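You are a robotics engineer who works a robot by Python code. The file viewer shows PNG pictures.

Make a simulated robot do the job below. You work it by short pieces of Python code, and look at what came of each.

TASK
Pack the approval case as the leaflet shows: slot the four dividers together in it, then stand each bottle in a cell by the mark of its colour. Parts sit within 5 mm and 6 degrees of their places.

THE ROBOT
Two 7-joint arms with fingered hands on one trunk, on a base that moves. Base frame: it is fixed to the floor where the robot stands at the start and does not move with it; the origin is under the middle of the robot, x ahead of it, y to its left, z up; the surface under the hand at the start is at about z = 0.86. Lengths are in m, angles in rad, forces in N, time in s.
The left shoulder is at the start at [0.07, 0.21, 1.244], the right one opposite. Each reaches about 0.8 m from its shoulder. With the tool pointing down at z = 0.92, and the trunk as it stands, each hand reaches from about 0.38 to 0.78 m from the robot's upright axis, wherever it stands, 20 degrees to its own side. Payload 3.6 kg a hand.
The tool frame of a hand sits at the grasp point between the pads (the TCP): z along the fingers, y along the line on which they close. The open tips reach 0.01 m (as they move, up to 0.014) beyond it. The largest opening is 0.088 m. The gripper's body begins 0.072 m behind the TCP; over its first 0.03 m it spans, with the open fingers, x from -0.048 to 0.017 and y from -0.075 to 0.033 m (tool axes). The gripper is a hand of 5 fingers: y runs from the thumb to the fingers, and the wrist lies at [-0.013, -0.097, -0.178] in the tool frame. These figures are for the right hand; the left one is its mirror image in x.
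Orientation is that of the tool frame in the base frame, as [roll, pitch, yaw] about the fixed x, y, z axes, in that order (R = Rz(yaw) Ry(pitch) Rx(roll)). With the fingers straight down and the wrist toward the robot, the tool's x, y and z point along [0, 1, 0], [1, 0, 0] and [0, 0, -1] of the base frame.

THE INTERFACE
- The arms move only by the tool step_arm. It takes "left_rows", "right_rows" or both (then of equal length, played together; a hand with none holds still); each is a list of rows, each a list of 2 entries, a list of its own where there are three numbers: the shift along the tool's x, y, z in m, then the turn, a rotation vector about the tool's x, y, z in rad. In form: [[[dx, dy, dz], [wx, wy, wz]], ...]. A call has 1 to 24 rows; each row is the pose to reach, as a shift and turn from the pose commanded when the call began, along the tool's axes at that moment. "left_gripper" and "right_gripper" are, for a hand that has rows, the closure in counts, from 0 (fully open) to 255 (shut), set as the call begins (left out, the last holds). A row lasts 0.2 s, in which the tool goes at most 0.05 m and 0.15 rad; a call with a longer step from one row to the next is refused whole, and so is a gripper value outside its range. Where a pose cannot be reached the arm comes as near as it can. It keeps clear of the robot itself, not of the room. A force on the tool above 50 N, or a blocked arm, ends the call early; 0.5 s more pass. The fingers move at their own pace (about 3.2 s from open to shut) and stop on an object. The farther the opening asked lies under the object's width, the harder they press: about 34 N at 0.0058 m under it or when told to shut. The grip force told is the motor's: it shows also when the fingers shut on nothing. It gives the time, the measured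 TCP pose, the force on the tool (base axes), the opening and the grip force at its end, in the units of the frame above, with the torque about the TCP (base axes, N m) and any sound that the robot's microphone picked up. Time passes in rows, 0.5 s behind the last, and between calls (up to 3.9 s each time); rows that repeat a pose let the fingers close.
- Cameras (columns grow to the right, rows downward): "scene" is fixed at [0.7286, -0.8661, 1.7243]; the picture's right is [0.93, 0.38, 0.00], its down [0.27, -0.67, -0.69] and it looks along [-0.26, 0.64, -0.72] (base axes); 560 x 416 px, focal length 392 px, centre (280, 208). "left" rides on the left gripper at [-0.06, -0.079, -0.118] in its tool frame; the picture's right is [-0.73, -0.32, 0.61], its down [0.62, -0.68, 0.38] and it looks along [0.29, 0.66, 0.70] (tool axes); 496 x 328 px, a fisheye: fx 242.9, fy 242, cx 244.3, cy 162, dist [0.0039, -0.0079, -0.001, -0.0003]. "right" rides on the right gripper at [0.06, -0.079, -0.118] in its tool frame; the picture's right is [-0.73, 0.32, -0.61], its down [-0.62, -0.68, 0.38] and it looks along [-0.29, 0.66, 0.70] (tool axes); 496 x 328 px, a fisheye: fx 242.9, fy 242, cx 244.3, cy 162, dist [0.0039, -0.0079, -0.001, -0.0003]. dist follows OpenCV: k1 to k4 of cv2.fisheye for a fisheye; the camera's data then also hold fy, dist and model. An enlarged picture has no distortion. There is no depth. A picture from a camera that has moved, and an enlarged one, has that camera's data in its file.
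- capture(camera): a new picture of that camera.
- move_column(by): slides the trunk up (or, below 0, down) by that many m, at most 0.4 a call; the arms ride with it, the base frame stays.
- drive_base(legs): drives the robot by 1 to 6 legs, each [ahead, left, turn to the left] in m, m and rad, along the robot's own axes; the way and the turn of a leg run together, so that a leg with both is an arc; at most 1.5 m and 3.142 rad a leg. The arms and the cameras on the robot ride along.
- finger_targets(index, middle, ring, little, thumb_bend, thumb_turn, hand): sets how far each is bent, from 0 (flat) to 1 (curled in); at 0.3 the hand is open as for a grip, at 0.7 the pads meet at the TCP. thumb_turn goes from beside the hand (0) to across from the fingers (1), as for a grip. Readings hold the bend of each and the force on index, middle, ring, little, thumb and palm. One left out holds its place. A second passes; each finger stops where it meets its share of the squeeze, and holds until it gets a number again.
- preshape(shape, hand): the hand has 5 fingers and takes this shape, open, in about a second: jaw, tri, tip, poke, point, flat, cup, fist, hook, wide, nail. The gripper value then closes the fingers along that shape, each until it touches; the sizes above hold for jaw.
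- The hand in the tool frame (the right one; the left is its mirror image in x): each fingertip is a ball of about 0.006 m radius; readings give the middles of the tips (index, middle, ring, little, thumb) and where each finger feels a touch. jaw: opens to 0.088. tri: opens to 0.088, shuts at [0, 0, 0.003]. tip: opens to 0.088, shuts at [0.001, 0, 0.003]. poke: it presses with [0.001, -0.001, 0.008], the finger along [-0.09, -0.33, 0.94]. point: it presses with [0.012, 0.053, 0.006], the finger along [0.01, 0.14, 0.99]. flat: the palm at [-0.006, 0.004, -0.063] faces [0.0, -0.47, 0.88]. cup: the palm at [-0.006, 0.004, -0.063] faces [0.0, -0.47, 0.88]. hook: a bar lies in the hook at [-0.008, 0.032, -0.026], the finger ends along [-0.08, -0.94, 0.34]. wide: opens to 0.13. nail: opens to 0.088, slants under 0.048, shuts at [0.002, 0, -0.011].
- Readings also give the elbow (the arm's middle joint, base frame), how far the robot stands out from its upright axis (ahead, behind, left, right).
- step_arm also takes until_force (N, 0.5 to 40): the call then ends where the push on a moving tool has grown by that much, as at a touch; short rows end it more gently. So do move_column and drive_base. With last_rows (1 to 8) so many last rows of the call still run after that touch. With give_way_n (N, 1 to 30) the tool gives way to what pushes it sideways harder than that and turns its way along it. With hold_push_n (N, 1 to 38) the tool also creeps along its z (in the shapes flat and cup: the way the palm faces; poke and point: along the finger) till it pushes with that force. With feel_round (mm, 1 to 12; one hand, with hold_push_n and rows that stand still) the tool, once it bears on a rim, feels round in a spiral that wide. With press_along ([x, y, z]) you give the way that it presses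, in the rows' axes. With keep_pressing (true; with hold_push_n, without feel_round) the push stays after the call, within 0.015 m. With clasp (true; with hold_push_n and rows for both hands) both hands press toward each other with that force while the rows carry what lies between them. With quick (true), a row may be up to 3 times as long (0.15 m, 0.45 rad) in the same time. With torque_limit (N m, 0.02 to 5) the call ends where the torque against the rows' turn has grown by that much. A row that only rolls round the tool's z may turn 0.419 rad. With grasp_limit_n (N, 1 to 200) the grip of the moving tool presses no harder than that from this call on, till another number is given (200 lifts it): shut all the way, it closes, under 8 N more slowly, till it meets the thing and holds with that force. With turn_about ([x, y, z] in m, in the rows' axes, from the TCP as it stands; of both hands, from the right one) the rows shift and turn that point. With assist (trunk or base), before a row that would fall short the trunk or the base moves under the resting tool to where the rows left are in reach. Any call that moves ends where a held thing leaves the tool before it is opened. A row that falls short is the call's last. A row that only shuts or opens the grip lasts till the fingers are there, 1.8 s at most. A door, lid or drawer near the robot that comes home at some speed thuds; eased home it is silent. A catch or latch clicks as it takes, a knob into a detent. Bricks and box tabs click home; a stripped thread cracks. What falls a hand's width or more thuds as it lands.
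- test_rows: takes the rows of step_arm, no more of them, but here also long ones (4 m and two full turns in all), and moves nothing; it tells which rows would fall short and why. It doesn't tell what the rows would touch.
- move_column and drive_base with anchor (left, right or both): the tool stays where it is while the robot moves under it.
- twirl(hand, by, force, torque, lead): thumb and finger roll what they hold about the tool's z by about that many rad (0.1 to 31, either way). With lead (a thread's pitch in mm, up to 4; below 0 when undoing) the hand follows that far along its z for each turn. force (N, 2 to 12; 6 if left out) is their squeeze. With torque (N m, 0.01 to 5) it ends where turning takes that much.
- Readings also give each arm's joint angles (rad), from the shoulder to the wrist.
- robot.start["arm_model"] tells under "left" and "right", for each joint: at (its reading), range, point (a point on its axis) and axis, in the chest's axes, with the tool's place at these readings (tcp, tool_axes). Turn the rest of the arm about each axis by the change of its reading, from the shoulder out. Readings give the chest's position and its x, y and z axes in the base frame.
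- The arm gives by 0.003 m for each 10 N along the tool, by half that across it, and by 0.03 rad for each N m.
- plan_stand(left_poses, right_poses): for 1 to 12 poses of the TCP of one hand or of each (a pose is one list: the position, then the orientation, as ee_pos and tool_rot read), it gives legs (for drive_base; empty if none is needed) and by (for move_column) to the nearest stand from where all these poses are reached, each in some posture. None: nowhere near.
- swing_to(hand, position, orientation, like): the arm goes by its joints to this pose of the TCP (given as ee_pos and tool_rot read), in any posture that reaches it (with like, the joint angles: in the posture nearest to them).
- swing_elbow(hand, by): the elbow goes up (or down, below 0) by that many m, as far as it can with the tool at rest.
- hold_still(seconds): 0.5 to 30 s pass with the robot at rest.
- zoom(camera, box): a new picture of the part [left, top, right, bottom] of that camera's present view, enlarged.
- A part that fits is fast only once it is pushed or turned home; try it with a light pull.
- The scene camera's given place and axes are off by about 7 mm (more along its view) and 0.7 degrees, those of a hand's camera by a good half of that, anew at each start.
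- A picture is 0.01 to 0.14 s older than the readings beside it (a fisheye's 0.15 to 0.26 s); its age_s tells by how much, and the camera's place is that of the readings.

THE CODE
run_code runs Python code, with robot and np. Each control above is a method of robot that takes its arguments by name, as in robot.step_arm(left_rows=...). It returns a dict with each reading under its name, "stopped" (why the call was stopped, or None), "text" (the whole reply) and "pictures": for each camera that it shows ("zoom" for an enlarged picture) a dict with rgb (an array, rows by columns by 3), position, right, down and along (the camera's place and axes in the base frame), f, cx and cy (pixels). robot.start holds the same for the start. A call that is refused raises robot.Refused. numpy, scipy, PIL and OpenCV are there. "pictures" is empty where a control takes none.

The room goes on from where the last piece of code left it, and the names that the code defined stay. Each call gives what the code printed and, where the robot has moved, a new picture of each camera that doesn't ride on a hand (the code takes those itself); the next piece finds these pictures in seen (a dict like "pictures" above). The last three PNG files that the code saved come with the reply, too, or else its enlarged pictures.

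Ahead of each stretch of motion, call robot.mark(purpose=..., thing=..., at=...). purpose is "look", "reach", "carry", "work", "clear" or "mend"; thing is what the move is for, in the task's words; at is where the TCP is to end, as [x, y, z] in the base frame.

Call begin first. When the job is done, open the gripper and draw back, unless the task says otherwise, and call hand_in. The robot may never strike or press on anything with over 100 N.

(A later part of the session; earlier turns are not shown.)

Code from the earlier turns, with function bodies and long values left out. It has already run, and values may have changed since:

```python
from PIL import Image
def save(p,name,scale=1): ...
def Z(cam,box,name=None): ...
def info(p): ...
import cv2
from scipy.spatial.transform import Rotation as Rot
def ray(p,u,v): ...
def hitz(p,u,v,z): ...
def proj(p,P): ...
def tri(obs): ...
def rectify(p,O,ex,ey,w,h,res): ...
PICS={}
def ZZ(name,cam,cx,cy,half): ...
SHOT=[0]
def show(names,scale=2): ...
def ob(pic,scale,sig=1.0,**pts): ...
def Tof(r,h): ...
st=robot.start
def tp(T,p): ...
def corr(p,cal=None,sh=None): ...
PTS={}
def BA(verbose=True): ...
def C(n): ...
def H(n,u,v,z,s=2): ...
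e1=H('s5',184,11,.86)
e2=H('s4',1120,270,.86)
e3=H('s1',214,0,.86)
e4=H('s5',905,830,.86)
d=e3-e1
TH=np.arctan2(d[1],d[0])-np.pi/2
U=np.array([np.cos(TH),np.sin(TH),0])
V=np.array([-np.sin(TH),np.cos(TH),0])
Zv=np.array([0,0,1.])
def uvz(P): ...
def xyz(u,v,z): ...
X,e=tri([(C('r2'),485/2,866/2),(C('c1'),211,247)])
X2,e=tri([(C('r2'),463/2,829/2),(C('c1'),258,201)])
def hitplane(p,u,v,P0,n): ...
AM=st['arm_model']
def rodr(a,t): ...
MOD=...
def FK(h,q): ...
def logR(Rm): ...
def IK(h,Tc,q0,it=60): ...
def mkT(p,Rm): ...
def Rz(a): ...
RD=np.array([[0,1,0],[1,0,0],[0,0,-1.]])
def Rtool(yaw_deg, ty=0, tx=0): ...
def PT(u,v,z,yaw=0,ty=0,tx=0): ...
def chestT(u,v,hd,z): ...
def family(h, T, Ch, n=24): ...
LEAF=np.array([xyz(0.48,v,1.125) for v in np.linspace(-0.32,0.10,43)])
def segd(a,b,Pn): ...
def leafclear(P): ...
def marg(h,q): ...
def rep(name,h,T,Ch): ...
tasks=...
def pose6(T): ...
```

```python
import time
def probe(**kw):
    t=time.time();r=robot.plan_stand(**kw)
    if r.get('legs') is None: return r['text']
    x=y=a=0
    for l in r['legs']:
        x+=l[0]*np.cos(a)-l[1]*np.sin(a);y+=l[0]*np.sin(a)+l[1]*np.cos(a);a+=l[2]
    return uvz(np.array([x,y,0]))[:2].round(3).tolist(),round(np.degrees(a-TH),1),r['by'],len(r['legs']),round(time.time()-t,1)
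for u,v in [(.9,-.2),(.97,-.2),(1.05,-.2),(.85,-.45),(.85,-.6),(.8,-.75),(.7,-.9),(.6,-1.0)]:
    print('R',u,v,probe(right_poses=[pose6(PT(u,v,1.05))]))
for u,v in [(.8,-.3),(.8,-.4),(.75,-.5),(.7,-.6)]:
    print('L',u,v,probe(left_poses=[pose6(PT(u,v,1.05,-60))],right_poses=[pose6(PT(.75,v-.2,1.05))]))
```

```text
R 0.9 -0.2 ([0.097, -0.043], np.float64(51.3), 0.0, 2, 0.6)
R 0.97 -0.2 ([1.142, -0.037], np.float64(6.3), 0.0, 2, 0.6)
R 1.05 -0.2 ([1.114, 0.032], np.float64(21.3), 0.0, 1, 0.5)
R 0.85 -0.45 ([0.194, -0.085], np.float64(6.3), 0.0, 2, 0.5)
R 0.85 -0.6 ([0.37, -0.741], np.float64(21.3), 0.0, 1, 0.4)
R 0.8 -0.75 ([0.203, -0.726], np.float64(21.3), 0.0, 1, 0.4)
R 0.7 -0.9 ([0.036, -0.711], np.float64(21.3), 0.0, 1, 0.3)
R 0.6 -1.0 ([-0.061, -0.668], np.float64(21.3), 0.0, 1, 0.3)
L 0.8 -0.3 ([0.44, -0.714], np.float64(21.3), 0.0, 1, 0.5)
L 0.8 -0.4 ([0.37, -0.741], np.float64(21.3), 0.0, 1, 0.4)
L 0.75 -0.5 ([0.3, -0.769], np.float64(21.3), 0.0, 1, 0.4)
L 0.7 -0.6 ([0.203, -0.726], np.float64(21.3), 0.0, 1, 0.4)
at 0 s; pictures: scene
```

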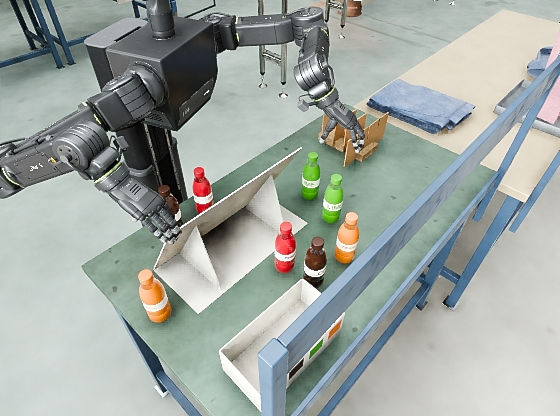

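```python
SEEDS=([1.5,.6,-1.5,1.4,1.2,-1.0,1.0],[.8,.8,-1.,1.2,1.0,-1.0,0.5],[1.0,1.7,-1.7,1.6,1.5,-0.3,0.],[0.2,1.9,-1.9,1.8,1.57,.7,0.2])
def family(h,T,Ch,n=24,seeds=None):
    Tc=np.linalg.inv(Ch)@T;m=MOD[h]
    for q0 in (seeds or SEEDS):
        q,e,P=IK(h,Tc,q0)
        if e<1e-3:break
    if e>1e-3:return []
    out=[(q,P)]
    for sg in (1,-1):
        qq=q.copy();prev=None
        for k in range(n):
            p,Rm,P,A=FK(h,qq);J=np.r_[np.cross(A,p-P).T,0.3*A.T];nv=np.linalg.svd(J)[2][-1]
            nv=nv*(sg*np.sign(nv[0]) if prev is None else np.sign(nv@prev));prev=nv
            q2=qq+0.12*nv
            if (q2<m['rng'][:,0]).any() or (q2>m['rng'][:,1]).any():break
            qq,e,P=IK(h,Tc,q2,8)
            if e>1e-3:break
            out.append((qq,P))
    return [(q,P@Ch[:3,:3].T+Ch[:3,3]) for q,P in out]
HS=np.array([[-.013,-.097,-.178,.055],[-.013,-.064,-.134,.045],[-.013,-.04,-.103,.042],[-.013,-.015,-.078,.036],[-.025,.01,-.06,.024],[0,.012,-.058,.022],[0,-.025,-.06,.022],[0,-.028,-.035,.013],[0.005,.03,-.03,.012],[-.012,.032,-.03,.012],[-.033,.028,-.035,.013],[.06,-.079,-.118,.016],[.066,-.092,-.132,.02]])
def spheres(h,T,P=None):
    S=HS.copy()
    if h=='left':S[:,0]*=-1
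    out=np.c_[S[:,:3]@T[:3,:3].T+T[:3,3],S[:,3]]
    if P is not None:
        t=np.linspace(0,1,8)[:,None]
        out=np.r_[out,np.c_[P[1]*(1-t)+P[3]*t,np.full(8,.062)],np.c_[P[3]*(1-t)+P[5]*t,np.full(8,.055)]]
    return out
def chest_of(r):
    return mkT(r['chest position'],Rot.from_matrix(np.array(r['chest axes']).T).as_matrix())
def armP(r,h):
    Ch=chest_of(r);return FK(h,r[h+'_joint angles'])[2]@Ch[:3,:3].T+Ch[:3,3]
def overlay(p,r,name,sc=2):
    im=cv2.resize(np.asarray(p['rgb']).astype(np.uint8),None,fx=sc,fy=sc,interpolation=cv2.INTER_CUBIC)
    for h in ('left','right'):
        for s in spheres(h,Tof(r,h),armP(r,h)):
            c=proj(p,s[:3])[0]*sc;rad=p['f']*sc*s[3]/((s[:3]-p['position'])@p['along'])
            cv2.circle(im,(int(c[0]),int(c[1])),int(rad),(255,0,0),1)
    Image.fromarray(im).save(name)
overlay(C('S0'),st,'ov.png')
tasks=[('L sh2','left',PT(.342,.505,.96,0,15)),('L sh3','left',PT(.292,.505,.96,0,15)),('R long pl','right',PT(.733,-.32,.96,-2)),('L c1','left',PT(.73,-.18,.96,-92,15)),('L c3','left',PT(.725,-.305,.96,-92,15)),('L c3 up','left',PT(.725,-.305,1.09,-92,15))]
for s_ in [(0.16,-0.08,-12,1.32),(0.16,-0.08,-18,1.32),(0.17,-0.1,-10,1.32)]:
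    print(s_)
    for t_ in tasks: rep(*t_,chestT(*s_))
tasks=[('L sh1','left',PT(.392,.505,.96,0,15)),('L sh3','left',PT(.292,.505,.96,0,15)),('L sh3up','left',PT(.292,.505,1.15,0,15)),('R long','right',PT(.443,.43,.96)),('R long up','right',PT(.443,.43,1.15)),('R long up2','right',PT(.5,.2,1.27))]
for s_ in [(0.0,0.3,10,1.34),(0.0,0.25,21,1.34),(0.0,0.18,21,1.34),(0.0,0.15,30,1.34),(-0.05,0.3,21,1.34)]:
    print(s_)
    for t_ in tasks: rep(*t_,chestT(*s_))
```

```text
(0.16, -0.08, -12, 1.32)
  L sh2      d=0.403 marg=0.55 clr=0.227 elbow=[0.3  0.41 1.42] ez=[1.34,1.42] q=[ 0.21  1.99 -2.01  1.87  1.77  0.84 -0.17]
  L sh3      d=0.409 marg=0.37 clr=0.227 elbow=[0.3  0.41 1.4 ] ez=[1.37,1.42] q=[ 0.22  1.94 -2.19  1.84  1.73  1.01 -0.16]
  R long pl  d=0.489 marg=0.52 clr=0.067 elbow=[ 0.43 -0.48  1.28] ez=[1.06,1.35] q=[ 1.48  0.5  -2.05  1.43  0.84 -0.69  1.26]
  L c1       d=0.507 marg=0.69 clr=0.092 elbow=[0.57 0.15 1.25] ez=[1.07,1.33] q=[ 1.37  0.42 -1.88  1.33  1.62 -0.48 -0.63]
  L c3       d=0.563 marg=0.43 clr=0.055 elbow=[0.55 0.03 1.22] ez=[1.13,1.30] q=[ 1.26  0.03 -1.69  0.91  1.55 -0.61 -0.66]
  L c3 up    d=0.535 marg=0.52 clr=0.111 elbow=[0.57 0.06 1.29] ez=[1.16,1.40] q=[ 1.46  0.12 -1.58  1.14  1.52 -0.82 -0.47]
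(0.16, -0.08, -18, 1.32)
  L sh2      d=0.416 marg=0.37 clr=0.212 elbow=[0.35 0.39 1.4 ] ez=[1.37,1.42] q=[ 0.16  1.91 -2.19  1.81  1.81  1.05 -0.08]
  L sh3      d=0.424 marg=0.07 clr=0.212 elbow=[0.15 0.36 1.4 ] ez=[1.39,1.41] q=[ 1.1   2.47 -2.5   1.77  1.03  0.44  0.08]
  R long pl  d=0.511 marg=0.51 clr=0.060 elbow=[ 0.42 -0.46  1.28] ez=[1.08,1.34] q=[ 1.48  0.33 -2.05  1.31  0.93 -0.65  1.17]
  L c1       d=0.485 marg=0.73 clr=0.094 elbow=[0.58 0.16 1.25] ez=[1.06,1.34] q=[ 1.34  0.59 -1.83  1.46  1.47 -0.48 -0.5 ]
  L c3       d=0.541 marg=0.60 clr=0.077 elbow=[0.58 0.04 1.24] ez=[1.10,1.32] q=[ 1.33  0.2  -1.81  1.09  1.51 -0.52 -0.46]
  L c3 up    d=0.511 marg=0.69 clr=0.132 elbow=[0.6  0.06 1.31] ez=[1.15,1.42] q=[ 1.57  0.29 -1.76  1.3   1.57 -0.71 -0.35]
(0.17, -0.1, -10, 1.32)
  L sh2      d=0.418 marg=0.59 clr=0.224 elbow=[0.3  0.39 1.41] ez=[1.31,1.42] q=[ 0.19  1.98 -1.98  1.8   1.71  0.83 -0.11]
  L sh3      d=0.424 marg=0.41 clr=0.224 elbow=[0.29 0.39 1.4 ] ez=[1.35,1.41] q=[ 0.21  1.93 -2.16  1.77  1.68  0.99 -0.1 ]
  R long pl  d=0.472 marg=0.59 clr=0.072 elbow=[ 0.44 -0.5   1.27] ez=[1.05,1.35] q=[ 1.44  0.56 -1.98  1.53  0.76 -0.78  1.32]
  L c1       d=0.498 marg=0.75 clr=0.085 elbow=[0.57 0.15 1.25] ez=[1.07,1.34] q=[ 1.33  0.45 -1.81  1.38  1.55 -0.52 -0.63]
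  L c3       d=0.551 marg=0.46 clr=0.061 elbow=[0.56 0.04 1.23] ez=[1.11,1.31] q=[ 1.27  0.06 -1.73  1.01  1.52 -0.59 -0.6 ]
  L c3 up    d=0.522 marg=0.55 clr=0.113 elbow=[0.58 0.06 1.29] ez=[1.16,1.41] q=[ 1.47  0.15 -1.6   1.23  1.51 -0.81 -0.44]
(0.0, 0.3, 10, 1.34)
  L sh1      d=0.339 marg=0.14 clr=0.360 elbow=[0.29 0.69 1.33] ez=[1.25,1.36] q=[ 1.62  0.46 -2.42  2.14  0.44 -1.27  1.91]
  L sh3      d=0.268 marg=0.10 clr=0.413 elbow=[-0.08  0.41  1.08] ez=[1.05,1.09] q=[-0.57 -0.29 -0.2   2.41 -0.41 -1.17 -0.35]
  L sh3up    unreachable
  R long     d=0.444 marg=0.22 clr=0.186 elbow=[0.4  0.2  1.33] ez=[1.27,1.38] q=[ 1.6  -0.07 -2.29  1.67  0.87 -1.19  2.28]
  R long up  d=0.395 marg=0.34 clr=0.325 elbow=[0.35 0.19 1.51] ez=[1.43,1.56] q=[ 2.21 -0.05 -2.2   1.9   1.39 -1.07  2.13]
  R long up2 d=0.329 marg=0.25 clr=0.288 elbow=[ 0.29 -0.07  1.51] ez=[1.45,1.56] q=[ 2.49  0.83 -2.27  2.18  1.42 -1.17  1.47]
(0.0, 0.25, 21, 1.34)
  L sh1      d=0.370 marg=0.27 clr=0.360 elbow=[0.21 0.69 1.31] ez=[1.11,1.36] q=[ 1.54  0.48 -2.27  2.01  0.42 -1.14  1.61]
  L sh3      d=0.292 marg=0.07 clr=0.413 elbow=[0.19 0.7  1.31] ez=[1.24,1.33] q=[ 1.56  0.54 -2.46  2.32  0.22 -1.34  1.83]
  L sh3up    unreachable
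  R long     d=0.446 marg=0.22 clr=0.197 elbow=[0.41 0.22 1.34] ez=[1.29,1.38] q=[ 1.65 -0.04 -2.35  1.67  0.96 -1.19  2.39]
  R long up  d=0.397 marg=0.29 clr=0.316 elbow=[0.37 0.19 1.51] ez=[1.45,1.56] q=[ 2.21  0.02 -2.25  1.89  1.44 -1.12  2.2 ]
  R long up2 d=0.306 marg=0.15 clr=0.288 elbow=[ 0.33 -0.09  1.51] ez=[1.47,1.54] q=[ 2.62  0.9  -2.38  2.27  1.43 -1.26  1.6 ]
(0.0, 0.18, 21, 1.34)
  L sh1      d=0.376 marg=0.38 clr=0.360 elbow=[0.15 0.66 1.3 ] ez=[1.03,1.36] q=[ 1.48  0.72 -2.18  1.98  0.37 -1.01  1.4 ]
  L sh3      d=0.300 marg=0.22 clr=0.413 elbow=[0.09 0.69 1.3 ] ez=[1.05,1.33] q=[ 1.48  0.91 -2.33  2.29  0.13 -1.15  1.51]
  L sh3up    unreachable
  R long     d=0.501 marg=0.20 clr=0.167 elbow=[0.39 0.19 1.31] ez=[1.26,1.36] q=[ 1.54 -0.18 -2.24  1.37  1.03 -1.22  2.21]
  R long up  d=0.458 marg=0.24 clr=0.308 elbow=[0.36 0.17 1.48] ez=[1.43,1.52] q=[ 2.13 -0.16 -2.21  1.6   1.54 -1.16  2.08]
  R long up2 d=0.337 marg=0.24 clr=0.288 elbow=[ 0.35 -0.08  1.55] ez=[1.49,1.58] q=[ 2.55  0.62 -2.33  2.15  1.51 -1.18  1.74]
(0.0, 0.15, 30, 1.34)
  L sh1      d=0.412 marg=0.49 clr=0.360 elbow=[0.1  0.63 1.29] ez=[1.04,1.37] q=[ 1.43  0.6  -2.08  1.82  0.45 -0.91  1.2 ]
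  L sh3      d=0.334 marg=0.36 clr=0.413 elbow=[0.04 0.66 1.29] ez=[1.03,1.35] q=[ 1.44  0.83 -2.2   2.16  0.23 -1.01  1.33]
  L sh3up    d=0.264 marg=0.09 clr=0.454 elbow=[0.01 0.64 1.48] ez=[1.30,1.49] q=[ 2.3   0.8  -2.45  2.43  0.85 -0.91  1.26]
  R long     d=0.496 marg=0.22 clr=0.179 elbow=[0.4  0.2  1.33] ez=[1.28,1.36] q=[ 1.59 -0.1  -2.31  1.39  1.11 -1.2   2.29]
  R long up  d=0.453 marg=0.27 clr=0.303 elbow=[0.37 0.18 1.49] ez=[1.44,1.53] q=[ 2.16 -0.09 -2.3   1.63  1.58 -1.15  2.13]
  R long up2 d=0.321 marg=0.13 clr=0.288 elbow=[ 0.38 -0.09  1.54] ez=[1.51,1.56] q=[ 2.6   0.74 -2.38  2.21  1.49 -1.29  1.8 ]
(-0.05, 0.3, 21, 1.34)
  L sh1      d=0.416 marg=0.31 clr=0.360 elbow=[0.2  0.68 1.32] ez=[1.13,1.38] q=[ 1.55  0.25 -2.25  1.81  0.57 -1.1   1.62]
  L sh3      d=0.333 marg=0.12 clr=0.413 elbow=[0.2  0.68 1.34] ez=[1.27,1.37] q=[ 1.64  0.23 -2.45  2.16  0.44 -1.27  1.96]
  L sh3up    d=0.264 marg=0.08 clr=0.454 elbow=[0.12 0.61 1.57] ez=[1.43,1.59] q=[ 2.49  0.12 -2.45  2.43  0.98 -0.85  1.98]
  R long     d=0.437 marg=0.25 clr=0.193 elbow=[0.39 0.21 1.34] ez=[1.25,1.37] q=[ 1.62  0.19 -2.32  1.71  0.84 -1.16  2.27]
  R long up  d=0.387 marg=0.25 clr=0.312 elbow=[0.35 0.17 1.49] ez=[1.43,1.54] q=[ 2.14  0.25 -2.25  1.94  1.29 -1.16  2.08]
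  R long up2 d=0.338 marg=0.14 clr=0.288 elbow=[ 0.28 -0.07  1.47] ez=[1.43,1.49] q=[ 2.61  1.06 -2.42  2.14  1.37 -1.25  1.36]
at 0 s; pictures: ov.png
```

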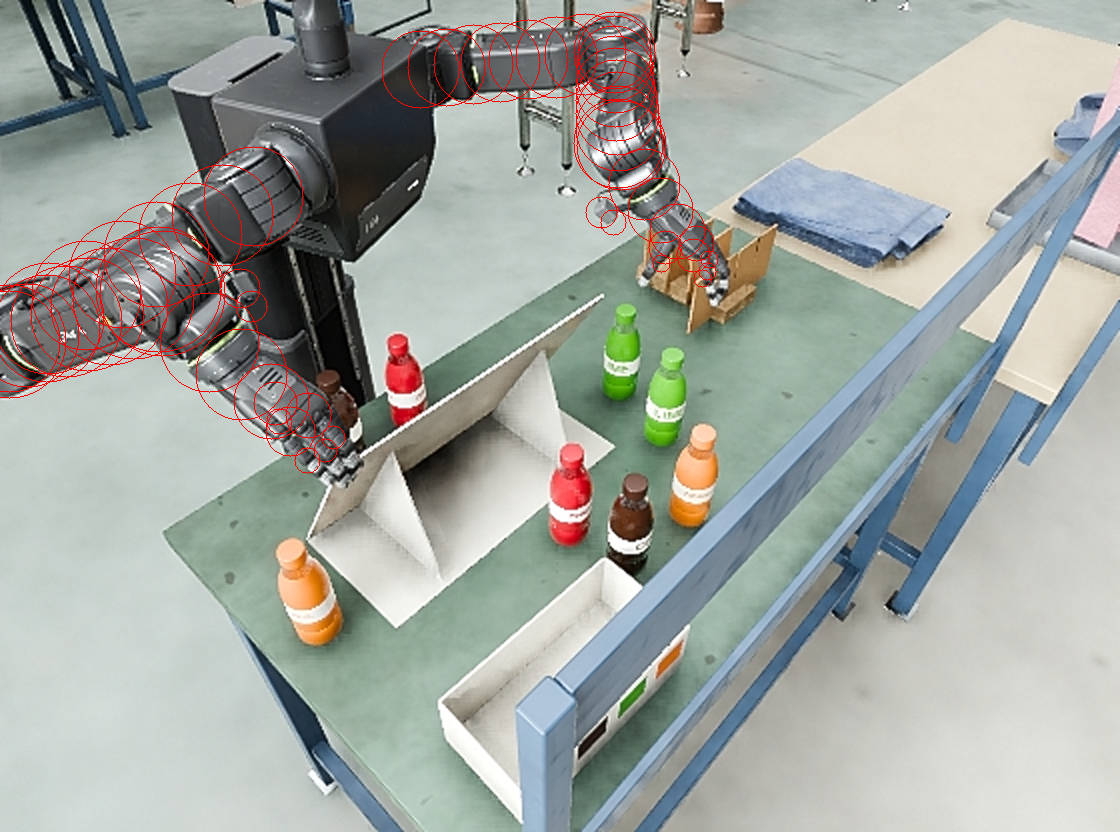

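```python
def mind(A,B): return (np.linalg.norm(A[:,None,:3]-B[None,:,:3],axis=2)-A[:,None,3]-B[None,:,3]).min()
TR_=PT(.443,.433,.963,0,15);TL_=PT(.292,.537,.964,0,15)
print('hand-hand',mind(spheres('right',TR_),spheres('left',TL_)))
print('at case',mind(spheres('right',PT(.732,-.32,.962,-2,15)),spheres('left',PT(.762,-.18,.962,-92,15))))
tasks=[('L sh3','left',TL_),('L sh3up','left',PT(.292,.537,1.1,0,15)),('L up2','left',PT(.36,.56,1.25,-20,15)),('R long','right',TR_),('R long up','right',PT(.443,.433,1.1,0,15)),('R long up2','right',PT(.52,.25,1.26,25,15))]
for s_ in [(-0.03,0.15,21.3,1.32),(0.0,0.12,21.3,1.32),(0.0,0.08,30,1.32),(0.0,0.0,40,1.32),(0,0.15,12,1.32)]:
    print(s_)
    for t_ in tasks: rep(*t_,chestT(*s_))
tasks=[('L sh1','left',PT(.392,.537,.96,0,15)),('L sh2','left',PT(.342,.537,.96,0,15)),('L sh2 up','left',PT(.342,.537,1.1,0,15)),('R long pl','right',PT(.733,-.32,.96,-2,15)),('R long up','right',PT(.733,-.32,1.2,-2,15)),('L c1','left',PT(.762,-.18,.96,-92,15)),('L c3','left',PT(.757,-.305,.96,-92,15)),('L c3 up','left',PT(.757,-.305,1.09,-92,15))]
for s_ in [(0.16,-0.08,-14,1.32),(0.17,-0.1,-10,1.32),(0.17,-0.1,-13,1.32)]:
    print(s_)
    for t_ in tasks: rep(*t_,chestT(*s_))
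```

```text
hand-hand 0.06087136222221221
at case 0.08791649760185109
(-0.03, 0.15, 21.3, 1.32)
  L sh3      d=0.327 marg=0.33 clr=0.439 elbow=[0.01 0.67 1.29] ez=[1.03,1.33] q=[ 1.51  1.08 -2.19  2.19  0.3  -0.95  1.23]
  L sh3up    d=0.276 marg=0.13 clr=0.461 elbow=[-0.02  0.67  1.38] ez=[1.22,1.40] q=[ 2.14  1.15 -2.39  2.38  0.77 -1.    1.04]
  L up2      d=0.371 marg=0.45 clr=0.539 elbow=[-0.02  0.66  1.41] ez=[1.30,1.47] q=[ 2.28  1.1  -2.08  2.01  1.57 -0.96  0.12]
  R long     d=0.498 marg=0.32 clr=0.142 elbow=[0.37 0.14 1.3 ] ez=[1.15,1.35] q=[ 1.55 -0.08 -2.2   1.38  0.86 -1.05  2.36]
  R long up  d=0.463 marg=0.34 clr=0.238 elbow=[0.36 0.12 1.42] ez=[1.32,1.48] q=[ 1.96 -0.06 -2.19  1.58  1.22 -1.03  2.29]
  R long up2 d=0.405 marg=0.50 clr=0.254 elbow=[ 0.36 -0.12  1.46] ez=[1.32,1.54] q=[ 2.23  0.74 -2.07  1.86  1.55 -0.87  1.19]
(0.0, 0.12, 21.3, 1.32)
  L sh3      d=0.320 marg=0.30 clr=0.439 elbow=[-0.01  0.65  1.29] ez=[1.06,1.32] q=[ 1.5   1.24 -2.19  2.21  0.27 -0.87  1.14]
  L sh3up    d=0.268 marg=0.10 clr=0.461 elbow=[-0.05  0.65  1.35] ez=[1.20,1.36] q=[ 2.16  1.37 -2.39  2.41  0.8  -1.01  0.82]
  L up2      d=0.364 marg=0.42 clr=0.524 elbow=[-0.02  0.64  1.4 ] ez=[1.30,1.44] q=[ 2.37  1.23 -2.15  2.03  1.61 -0.99  0.  ]
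  R long     d=0.509 marg=0.24 clr=0.123 elbow=[0.39 0.13 1.28] ez=[1.18,1.35] q=[ 1.49 -0.16 -2.13  1.32  0.85 -1.13  2.33]
  R long up  d=0.475 marg=0.27 clr=0.222 elbow=[0.38 0.12 1.4 ] ez=[1.33,1.46] q=[ 1.89 -0.14 -2.1   1.51  1.2  -1.13  2.28]
  R long up2 d=0.394 marg=0.51 clr=0.255 elbow=[ 0.4  -0.13  1.47] ez=[1.34,1.55] q=[ 2.24  0.65 -2.05  1.91  1.51 -0.89  1.35]
(0.0, 0.08, 30, 1.32)
  L sh3      d=0.366 marg=0.49 clr=0.439 elbow=[-0.04  0.6   1.29] ez=[1.03,1.34] q=[ 1.44  1.09 -2.05  2.03  0.44 -0.74  0.93]
  L sh3up    d=0.321 marg=0.30 clr=0.461 elbow=[-0.07  0.6   1.36] ez=[1.18,1.40] q=[ 1.98  1.17 -2.2   2.21  0.9  -0.87  0.7 ]
  L up2      d=0.417 marg=0.51 clr=0.536 elbow=[-0.03  0.59  1.42] ez=[1.29,1.48] q=[ 2.2   1.01 -2.05  1.8   1.75 -0.89 -0.19]
  R long     d=0.514 marg=0.28 clr=0.130 elbow=[0.39 0.14 1.29] ez=[1.19,1.34] q=[ 1.53 -0.12 -2.19  1.28  0.94 -1.11  2.39]
  R long up  d=0.481 marg=0.29 clr=0.224 elbow=[0.39 0.12 1.41] ez=[1.34,1.46] q=[ 1.91 -0.08 -2.16  1.48  1.26 -1.13  2.32]
  R long up2 d=0.384 marg=0.45 clr=0.254 elbow=[ 0.43 -0.13  1.46] ez=[1.35,1.54] q=[ 2.26  0.75 -2.08  1.95  1.45 -0.96  1.44]
(0.0, 0.0, 40, 1.32)
  L sh3      d=0.446 marg=0.80 clr=0.439 elbow=[-0.07  0.51  1.25] ez=[1.04,1.35] q=[ 1.28  0.91 -1.75  1.66  0.83 -0.61  0.36]
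  L sh3up    d=0.410 marg=0.65 clr=0.461 elbow=[-0.09  0.51  1.34] ez=[1.16,1.43] q=[ 1.72  0.98 -1.9   1.83  1.17 -0.76  0.28]
  L up2      d=0.504 marg=0.53 clr=0.539 elbow=[-0.03  0.49  1.42] ez=[1.29,1.48] q=[ 2.02  0.72 -1.98  1.35  2.05 -0.88 -0.63]
  R long     d=0.550 marg=0.29 clr=0.119 elbow=[0.38 0.12 1.27] ez=[1.16,1.31] q=[ 1.45 -0.11 -2.12  1.02  0.99 -1.12  2.27]
  R long up  d=0.519 marg=0.30 clr=0.219 elbow=[0.38 0.11 1.4 ] ez=[1.33,1.43] q=[ 1.88 -0.1  -2.23  1.25  1.37 -1.12  2.25]
  R long up2 d=0.399 marg=0.39 clr=0.250 elbow=[ 0.46 -0.13  1.46] ez=[1.36,1.54] q=[ 2.26  0.74 -2.1   1.88  1.41 -1.03  1.54]
(0, 0.15, 12, 1.32)
  L sh3      d=0.283 marg=0.16 clr=0.439 elbow=[0.02 0.68 1.3 ] ez=[1.14,1.31] q=[ 1.55  1.42 -2.34  2.36  0.14 -0.97  1.26]
  L sh3up    unreachable
  L up2      d=0.320 marg=0.23 clr=0.507 elbow=[-0.    0.68  1.35] ez=[1.30,1.36] q=[ 2.63  1.48 -2.29  2.21  1.5  -1.19  0.11]
  R long     d=0.513 marg=0.20 clr=0.099 elbow=[0.37 0.1  1.24] ez=[1.13,1.32] q=[ 1.33 -0.2  -1.94  1.29  0.68 -1.2   2.13]
  R long up  d=0.480 marg=0.21 clr=0.202 elbow=[0.38 0.1  1.37] ez=[1.31,1.45] q=[ 1.78 -0.19 -1.95  1.48  1.09 -1.2   2.17]
  R long up2 d=0.413 marg=0.55 clr=0.254 elbow=[ 0.37 -0.12  1.46] ez=[1.32,1.56] q=[ 2.15  0.54 -1.95  1.82  1.55 -0.86  1.22]
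(0.16, -0.08, -14, 1.32)
  L sh1      d=0.435 marg=0.61 clr=0.222 elbow=[0.33 0.4  1.41] ez=[1.28,1.41] q=[ 0.13  1.96 -1.89  1.72  1.73  0.77 -0.  ]
  L sh2      d=0.436 marg=0.47 clr=0.222 elbow=[0.33 0.4  1.4 ] ez=[1.33,1.41] q=[ 0.13  1.92 -2.05  1.71  1.73  0.94 -0.  ]
  L sh2 up   d=0.397 marg=0.29 clr=0.222 elbow=[0.36 0.35 1.5 ] ez=[1.45,1.52] q=[-0.18  2.27 -1.95  1.89  1.55  1.09  0.25]
  R long pl  d=0.503 marg=0.68 clr=0.076 elbow=[ 0.4  -0.5   1.26] ez=[1.07,1.34] q=[ 1.36  0.56 -1.88  1.35  1.07 -0.49  1.02]
  R long up  d=0.468 marg=0.62 clr=0.227 elbow=[ 0.38 -0.51  1.4 ] ez=[1.24,1.49] q=[ 1.93  0.63 -1.95  1.55  1.59 -0.77  0.85]
  L c1       d=0.527 marg=0.70 clr=0.089 elbow=[0.58 0.14 1.25] ez=[1.09,1.32] q=[ 1.37  0.42 -1.86  1.2   1.81 -0.5  -0.84]
  L c3       d=0.580 marg=0.40 clr=0.056 elbow=[0.55 0.01 1.22] ez=[1.15,1.28] q=[ 1.25  0.   -1.66  0.72  1.72 -0.63 -0.87]
  L c3 up    d=0.553 marg=0.52 clr=0.115 elbow=[0.58 0.04 1.29] ez=[1.17,1.39] q=[ 1.48  0.12 -1.61  1.    1.65 -0.8  -0.62]
(0.17, -0.1, -10, 1.32)
  L sh1      d=0.446 marg=0.63 clr=0.224 elbow=[0.32 0.39 1.4 ] ez=[1.28,1.41] q=[-0.03  1.94 -1.71  1.66  1.69  0.76  0.06]
  L sh2      d=0.447 marg=0.57 clr=0.224 elbow=[0.3  0.39 1.4 ] ez=[1.29,1.41] q=[ 0.18  1.94 -1.99  1.66  1.63  0.84  0.04]
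  L sh2 up   d=0.409 marg=0.29 clr=0.224 elbow=[0.35 0.34 1.49] ez=[1.45,1.51] q=[-0.24  2.27 -1.84  1.84  1.53  1.07  0.29]
  R long pl  d=0.478 marg=0.68 clr=0.086 elbow=[ 0.42 -0.52  1.26] ez=[1.05,1.34] q=[ 1.36  0.66 -1.88  1.5   0.89 -0.54  1.22]
  R long up  d=0.440 marg=0.60 clr=0.231 elbow=[ 0.4  -0.54  1.4 ] ez=[1.24,1.49] q=[ 1.96  0.74 -1.96  1.69  1.49 -0.81  0.99]
  L c1       d=0.525 marg=0.70 clr=0.087 elbow=[0.57 0.13 1.25] ez=[1.09,1.32] q=[ 1.37  0.38 -1.87  1.21  1.83 -0.51 -0.87]
  L c3       d=0.576 marg=0.38 clr=0.051 elbow=[0.55 0.01 1.22] ez=[1.14,1.28] q=[ 1.23 -0.02 -1.61  0.77  1.63 -0.66 -0.86]
  L c3 up    d=0.549 marg=0.49 clr=0.108 elbow=[0.57 0.04 1.28] ez=[1.17,1.38] q=[ 1.44  0.09 -1.54  1.04  1.58 -0.84 -0.62]
(0.17, -0.1, -13, 1.32)
  L sh1      d=0.451 marg=0.63 clr=0.217 elbow=[0.33 0.39 1.4 ] ez=[1.27,1.40] q=[ 0.15  1.94 -1.92  1.64  1.66  0.78  0.08]
  L sh2      d=0.453 marg=0.46 clr=0.217 elbow=[0.32 0.39 1.39] ez=[1.31,1.40] q=[ 0.2   1.91 -2.11  1.63  1.65  0.92  0.06]
  L sh2 up   d=0.416 marg=0.31 clr=0.217 elbow=[0.36 0.34 1.49] ez=[1.44,1.51] q=[-0.18  2.24 -1.96  1.81  1.52  1.1   0.3 ]
  R long pl  d=0.488 marg=0.68 clr=0.083 elbow=[ 0.41 -0.52  1.26] ez=[1.06,1.34] q=[ 1.36  0.58 -1.89  1.44  0.94 -0.53  1.17]
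  R long up  d=0.451 marg=0.61 clr=0.231 elbow=[ 0.39 -0.53  1.41] ez=[1.24,1.50] q=[ 1.95  0.65 -1.95  1.64  1.52 -0.79  0.96]
  L c1       d=0.515 marg=0.75 clr=0.086 elbow=[0.58 0.14 1.25] ez=[1.08,1.32] q=[ 1.34  0.47 -1.81  1.28  1.72 -0.52 -0.79]
  L c3       d=0.565 marg=0.48 clr=0.065 elbow=[0.57 0.02 1.23] ez=[1.13,1.30] q=[ 1.28  0.08 -1.71  0.89  1.67 -0.6  -0.77]
  L c3 up    d=0.537 marg=0.58 clr=0.118 elbow=[0.59 0.05 1.29] ez=[1.16,1.40] q=[ 1.49  0.18 -1.63  1.13  1.62 -0.79 -0.56]
at 0 s; pictures: none, as the robot has not moved
```

```python
from scipy.interpolate import CubicSpline, PchipInterpolator
LAST=[st]; CMD={}
def sync(r,hands=('left','right')):
    for h in hands: CMD[h]=Tof(r,h)
def ang(T):
    M=RD.T@Rz(-TH)@T[:3,:3]; a=Rot.from_matrix(M).as_euler('ZYX',degrees=True); return np.array([-a[0],a[1],a[2]])
def status(r,hands=('left','right')):
    LAST[0]=r
    print('t',r['time'],'stopped',r['stopped'],'base',uvz(np.r_[r['robot x, y, heading'][:2],0])[:2],round(np.degrees(r['robot x, y, heading'][2]-TH),1),'chest z',r['chest position'][2], [ (k,r[k]) for k in r if 'sound' in k or 'heard' in k])
    for h in hands:
        T=Tof(r,h)
        print(' ',h,uvz(T[:3,3]),ang(T).round(2),'F',uvz(np.array(r[h+'_force'])).round(1),'M',uvz(np.array(r[h+'_moment'])).round(2),'w',r[h+'_width'],'g',r[h+'_grasp_force'],'ff',r[h+'_finger forces'])
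        print('     q',r[h+'_joint angles'],'elbow',uvz(np.array(r[h+'_elbow'])).round(3),'leaf clr %.3f'%leafclear(armP(r,h)))
    SHOT[0]+=1
def mark(purpose,thing,T): robot.mark(purpose=purpose,thing=thing,at=[float(a) for a in (T[:3,3] if np.ndim(T)==2 else T)])
def cap(name,cam):
    p=robot.capture(camera=cam)['pictures'][cam];p['cam']=cam;p['shot']=SHOT[0];PICS[name]=p;return p
mark('reach','long divider and a cross divider in the rack',TR_)
r=robot.move_column(by=0.08);status(r)
r=robot.drive_base(legs=[[0.005,0.015,0.33]]);status(r);sync(r)
print(r['text'])
cap('L1','left');cap('R1','right');show(['L1','R1'])
```

```text
t 1.5 stopped None base [-0.0019 -0.0003] 21.6 chest z 1.3228 []
  left [0.5373 0.1855 1.1944] [21.28  0.06  0.09] F [ 0.5  0.2 -0.4] M [-0.02  0.01  0.  ] w 0.0878 g 0.0 ff [0.0, 0.0, 0.0, 0.0, 0.0, 0.0]
     q [1.747, 0.279, -1.627, 1.604, 1.108, -1.41, 1.375] elbow [0.248 0.382 1.374] leaf clr 0.207
  right [ 0.4614 -0.3328  1.2328] [21.33  0.11  0.15] F [0.2 0.1 0.2] M [0.   0.02 0.  ] w 0.0875 g 0.1 ff [0.0, 0.0, 0.0, 0.0, 0.0, 0.1]
     q [-1.15, 1.051, 1.656, 2.199, 1.597, -1.417, 0.11] elbow [ 0.135 -0.476  1.272] leaf clr 0.256
t 3.7 stopped None base [-0.0065  0.0159] 40.4 chest z 1.3225 []
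  left [0.4453 0.3649 1.1953] [40.18  0.    0.03] F [-0.4 -0.6  0.4] M [-0.03  0.02 -0.03] w 0.0878 g 0.0 ff [0.0, 0.0, 0.0, 0.0, 0.1, 0.0]
     q [1.747, 0.281, -1.627, 1.604, 1.11, -1.41, 1.374] elbow [0.106 0.458 1.373] leaf clr 0.294
  right [ 0.5403 -0.1507  1.2334] [40.18  0.11  0.09] F [-0.1 -0.  -0.1] M [-0.01 -0.02  0.02] w 0.0875 g 0.0 ff [0.0, 0.1, 0.1, 0.0, 0.0, 0.0]
     q [-1.15, 1.051, 1.658, 2.199, 1.599, -1.419, 0.11] elbow [ 0.276 -0.389  1.271] leaf clr 0.184
time: 3.7
left_ee_pos: [0.5475, 0.178, 1.1953]
left_tool_rot: [-3.141, 0.0, 1.9]
left_force: [-0.6, -0.4, 0.4]
left_moment: [-0.02, 0.03, -0.03]
left_width: 0.0878
left_grasp_force: 0.0
left_shape: jaw
left_bend: [0.3, 0.3, 0.3, 0.3, 0.3, 0.97]
left_finger forces: [0.0, 0.0, 0.0, 0.0, 0.1, 0.0]
left_fingertips: [[-0.0049, 0.0495, 0.0022], [0.009, 0.0495, 0.0036], [0.023, 0.0499, -0.0003], [0.0359, 0.0476, -0.0156], [0.0005, -0.0496, 0.0009]]
left_joint angles: [1.747, 0.281, -1.627, 1.604, 1.11, -1.41, 1.374]
left_elbow: [0.2648, 0.3878, 1.3732]
right_ee_pos: [0.4485, -0.3368, 1.2334]
right_tool_rot: [-3.14, -0.002, 1.9]
right_force: [-0.1, 0.0, -0.1]
right_moment: [-0.02, -0.01, 0.02]
right_width: 0.0875
right_grasp_force: 0.0
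right_shape: jaw
right_bend: [0.3, 0.3, 0.3, 0.3, 0.3, 0.97]
right_finger forces: [0.0, 0.1, 0.1, 0.0, 0.0, 0.0]
right_fingertips: [[0.0052, 0.0493, 0.0011], [-0.0088, 0.0497, 0.003], [-0.0226, 0.0504, -0.0001], [-0.0358, 0.0486, -0.0161], [0.0, -0.0496, 0.0009]]
right_joint angles: [-1.15, 1.051, 1.658, 2.199, 1.599, -1.419, 0.11]
right_elbow: [0.1154, -0.4625, 1.2711]
trunk travel left (down, up): [-0.858, 0.082]
robot x, y, heading: [-0.0003, 0.0172, 0.333]
stands out: [0.632, 0.267, 0.324, 0.559]
chest position: [0.0046, 0.0138, 1.3225]
chest axes: [[0.9465, 0.3227, -0.0018], [-0.3227, 0.9465, 0.0017], [0.0022, -0.0011, 1.0]]
at 4 s; pictures: scene, v0_L1.png, v1_R1.png
```

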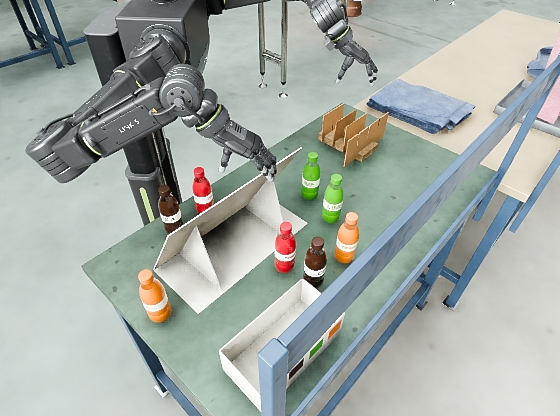

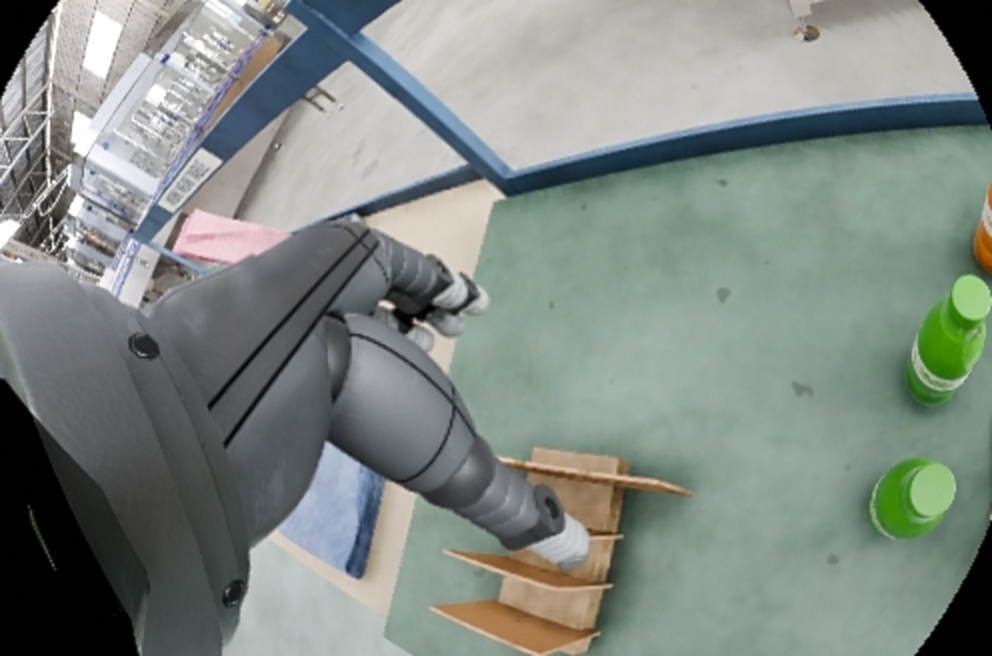

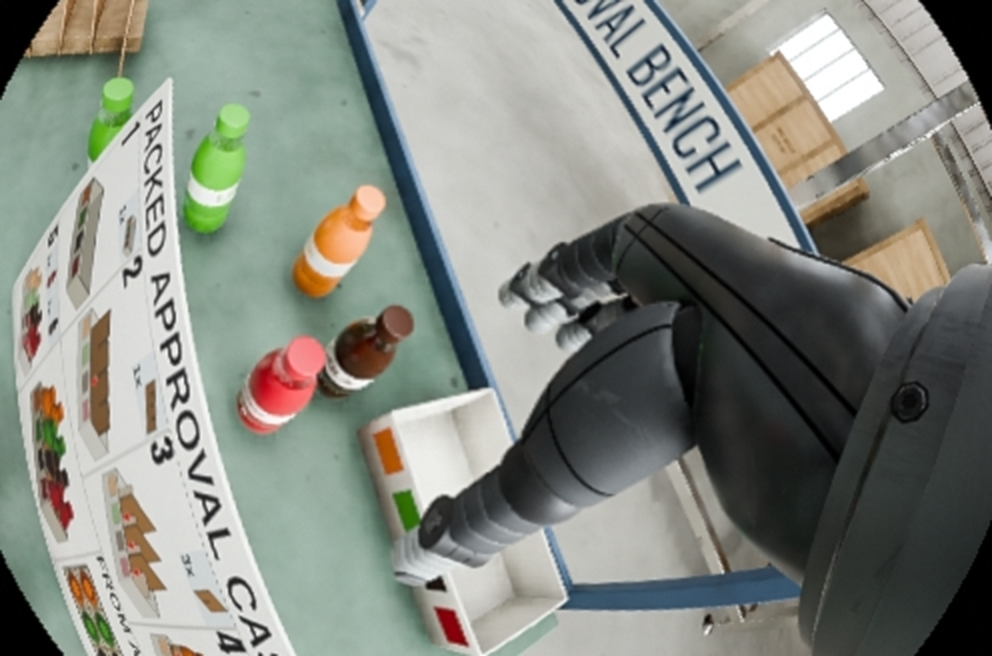

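```python
ZZ('s6','scene',354,135,36);ZZ('l3','left',282,270,70);ZZ('r3','right',235,258,70)
ZZ('l4','left',420,200,76);ZZ('r4','right',150,130,90);ZZ('r5','right',70,45,45)
show(['s6','l3','r3'])
```

```text
at 4 s; pictures: v0_s6.png, v1_l3.png, v2_r3.png
```

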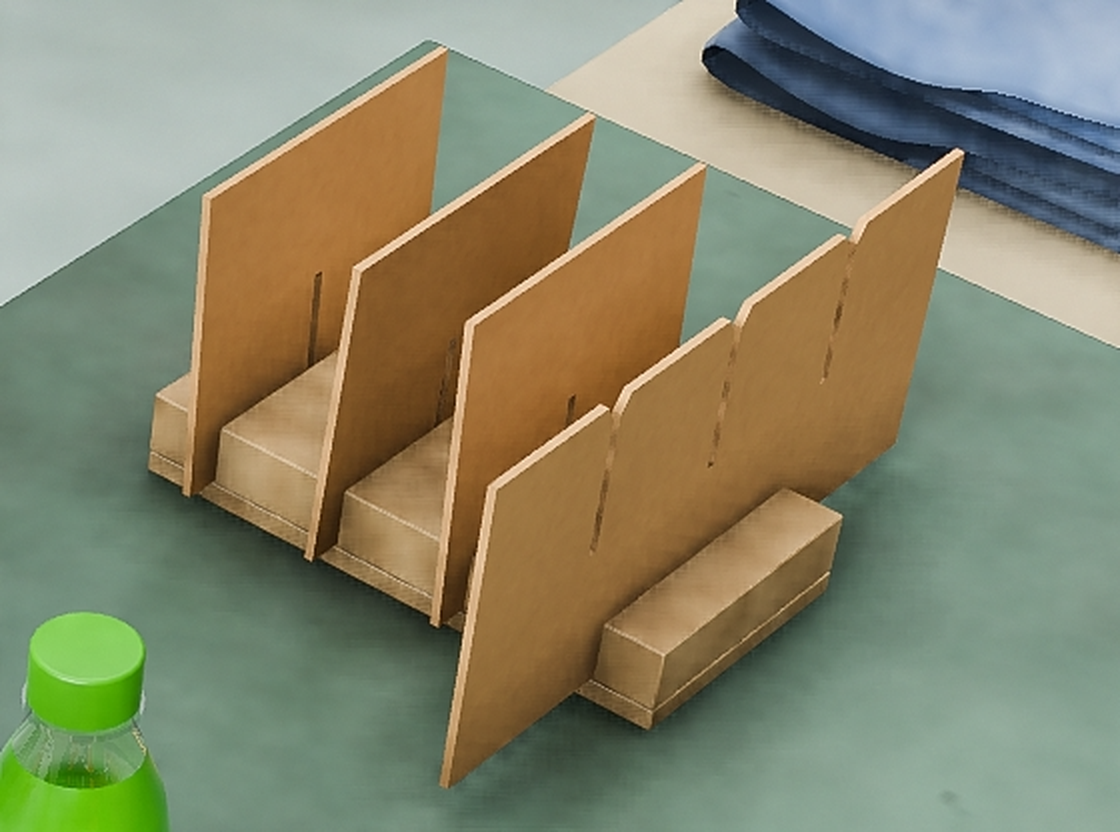

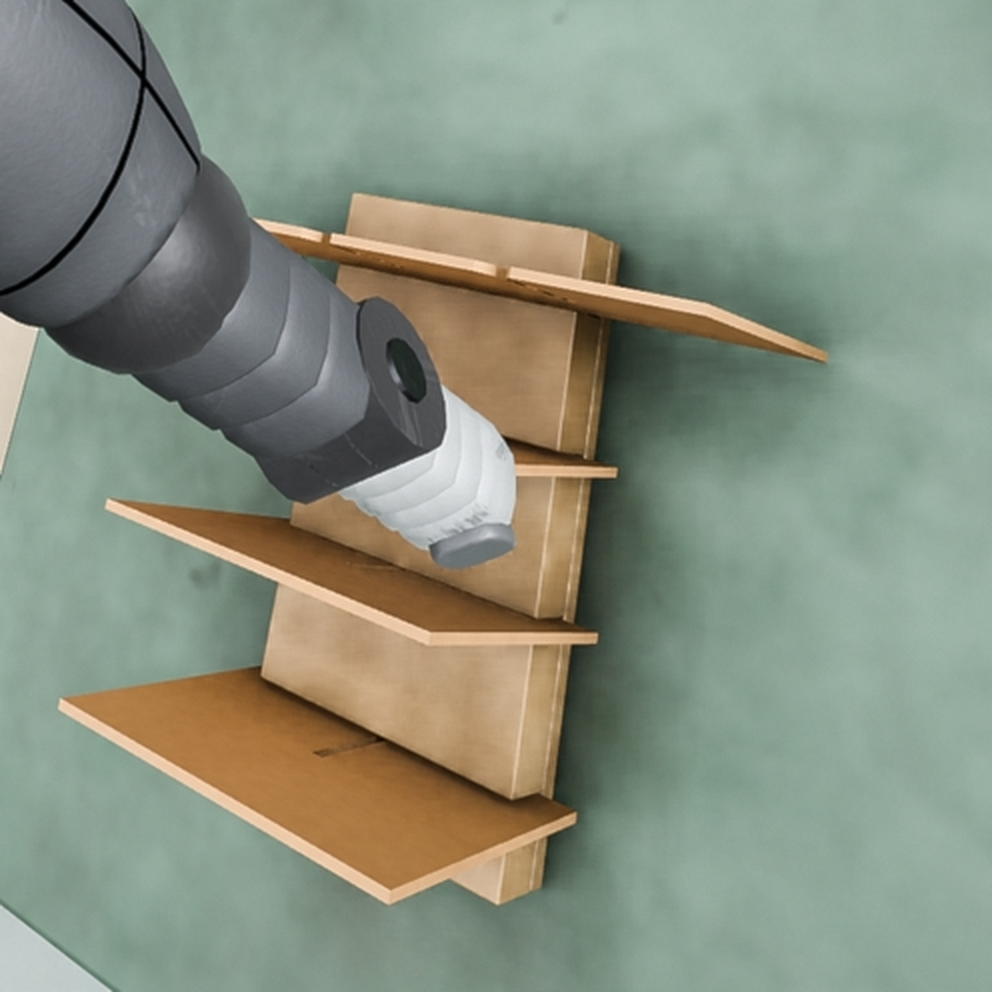

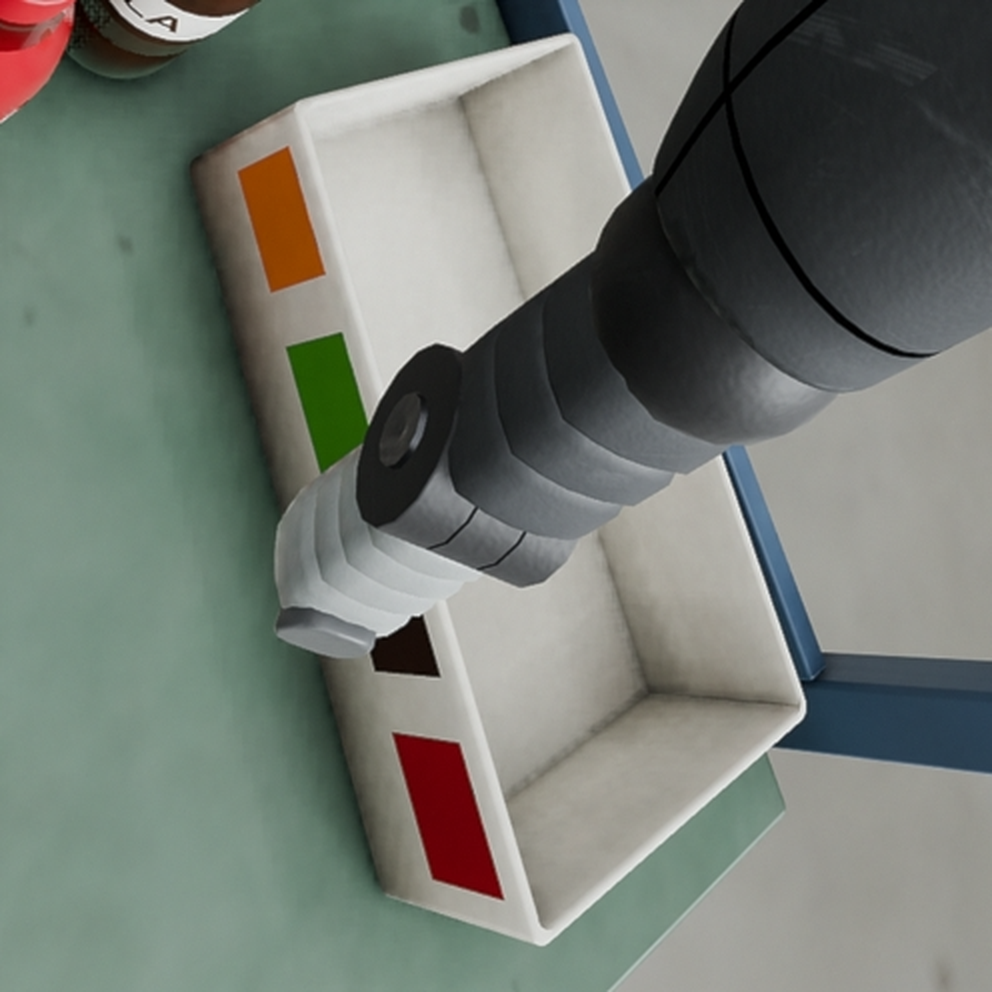

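```python
show(['l4','r4','r5'])
```

```text
at 4 s; pictures: v0_l4.png, v1_r4.png, v2_r5.png
```

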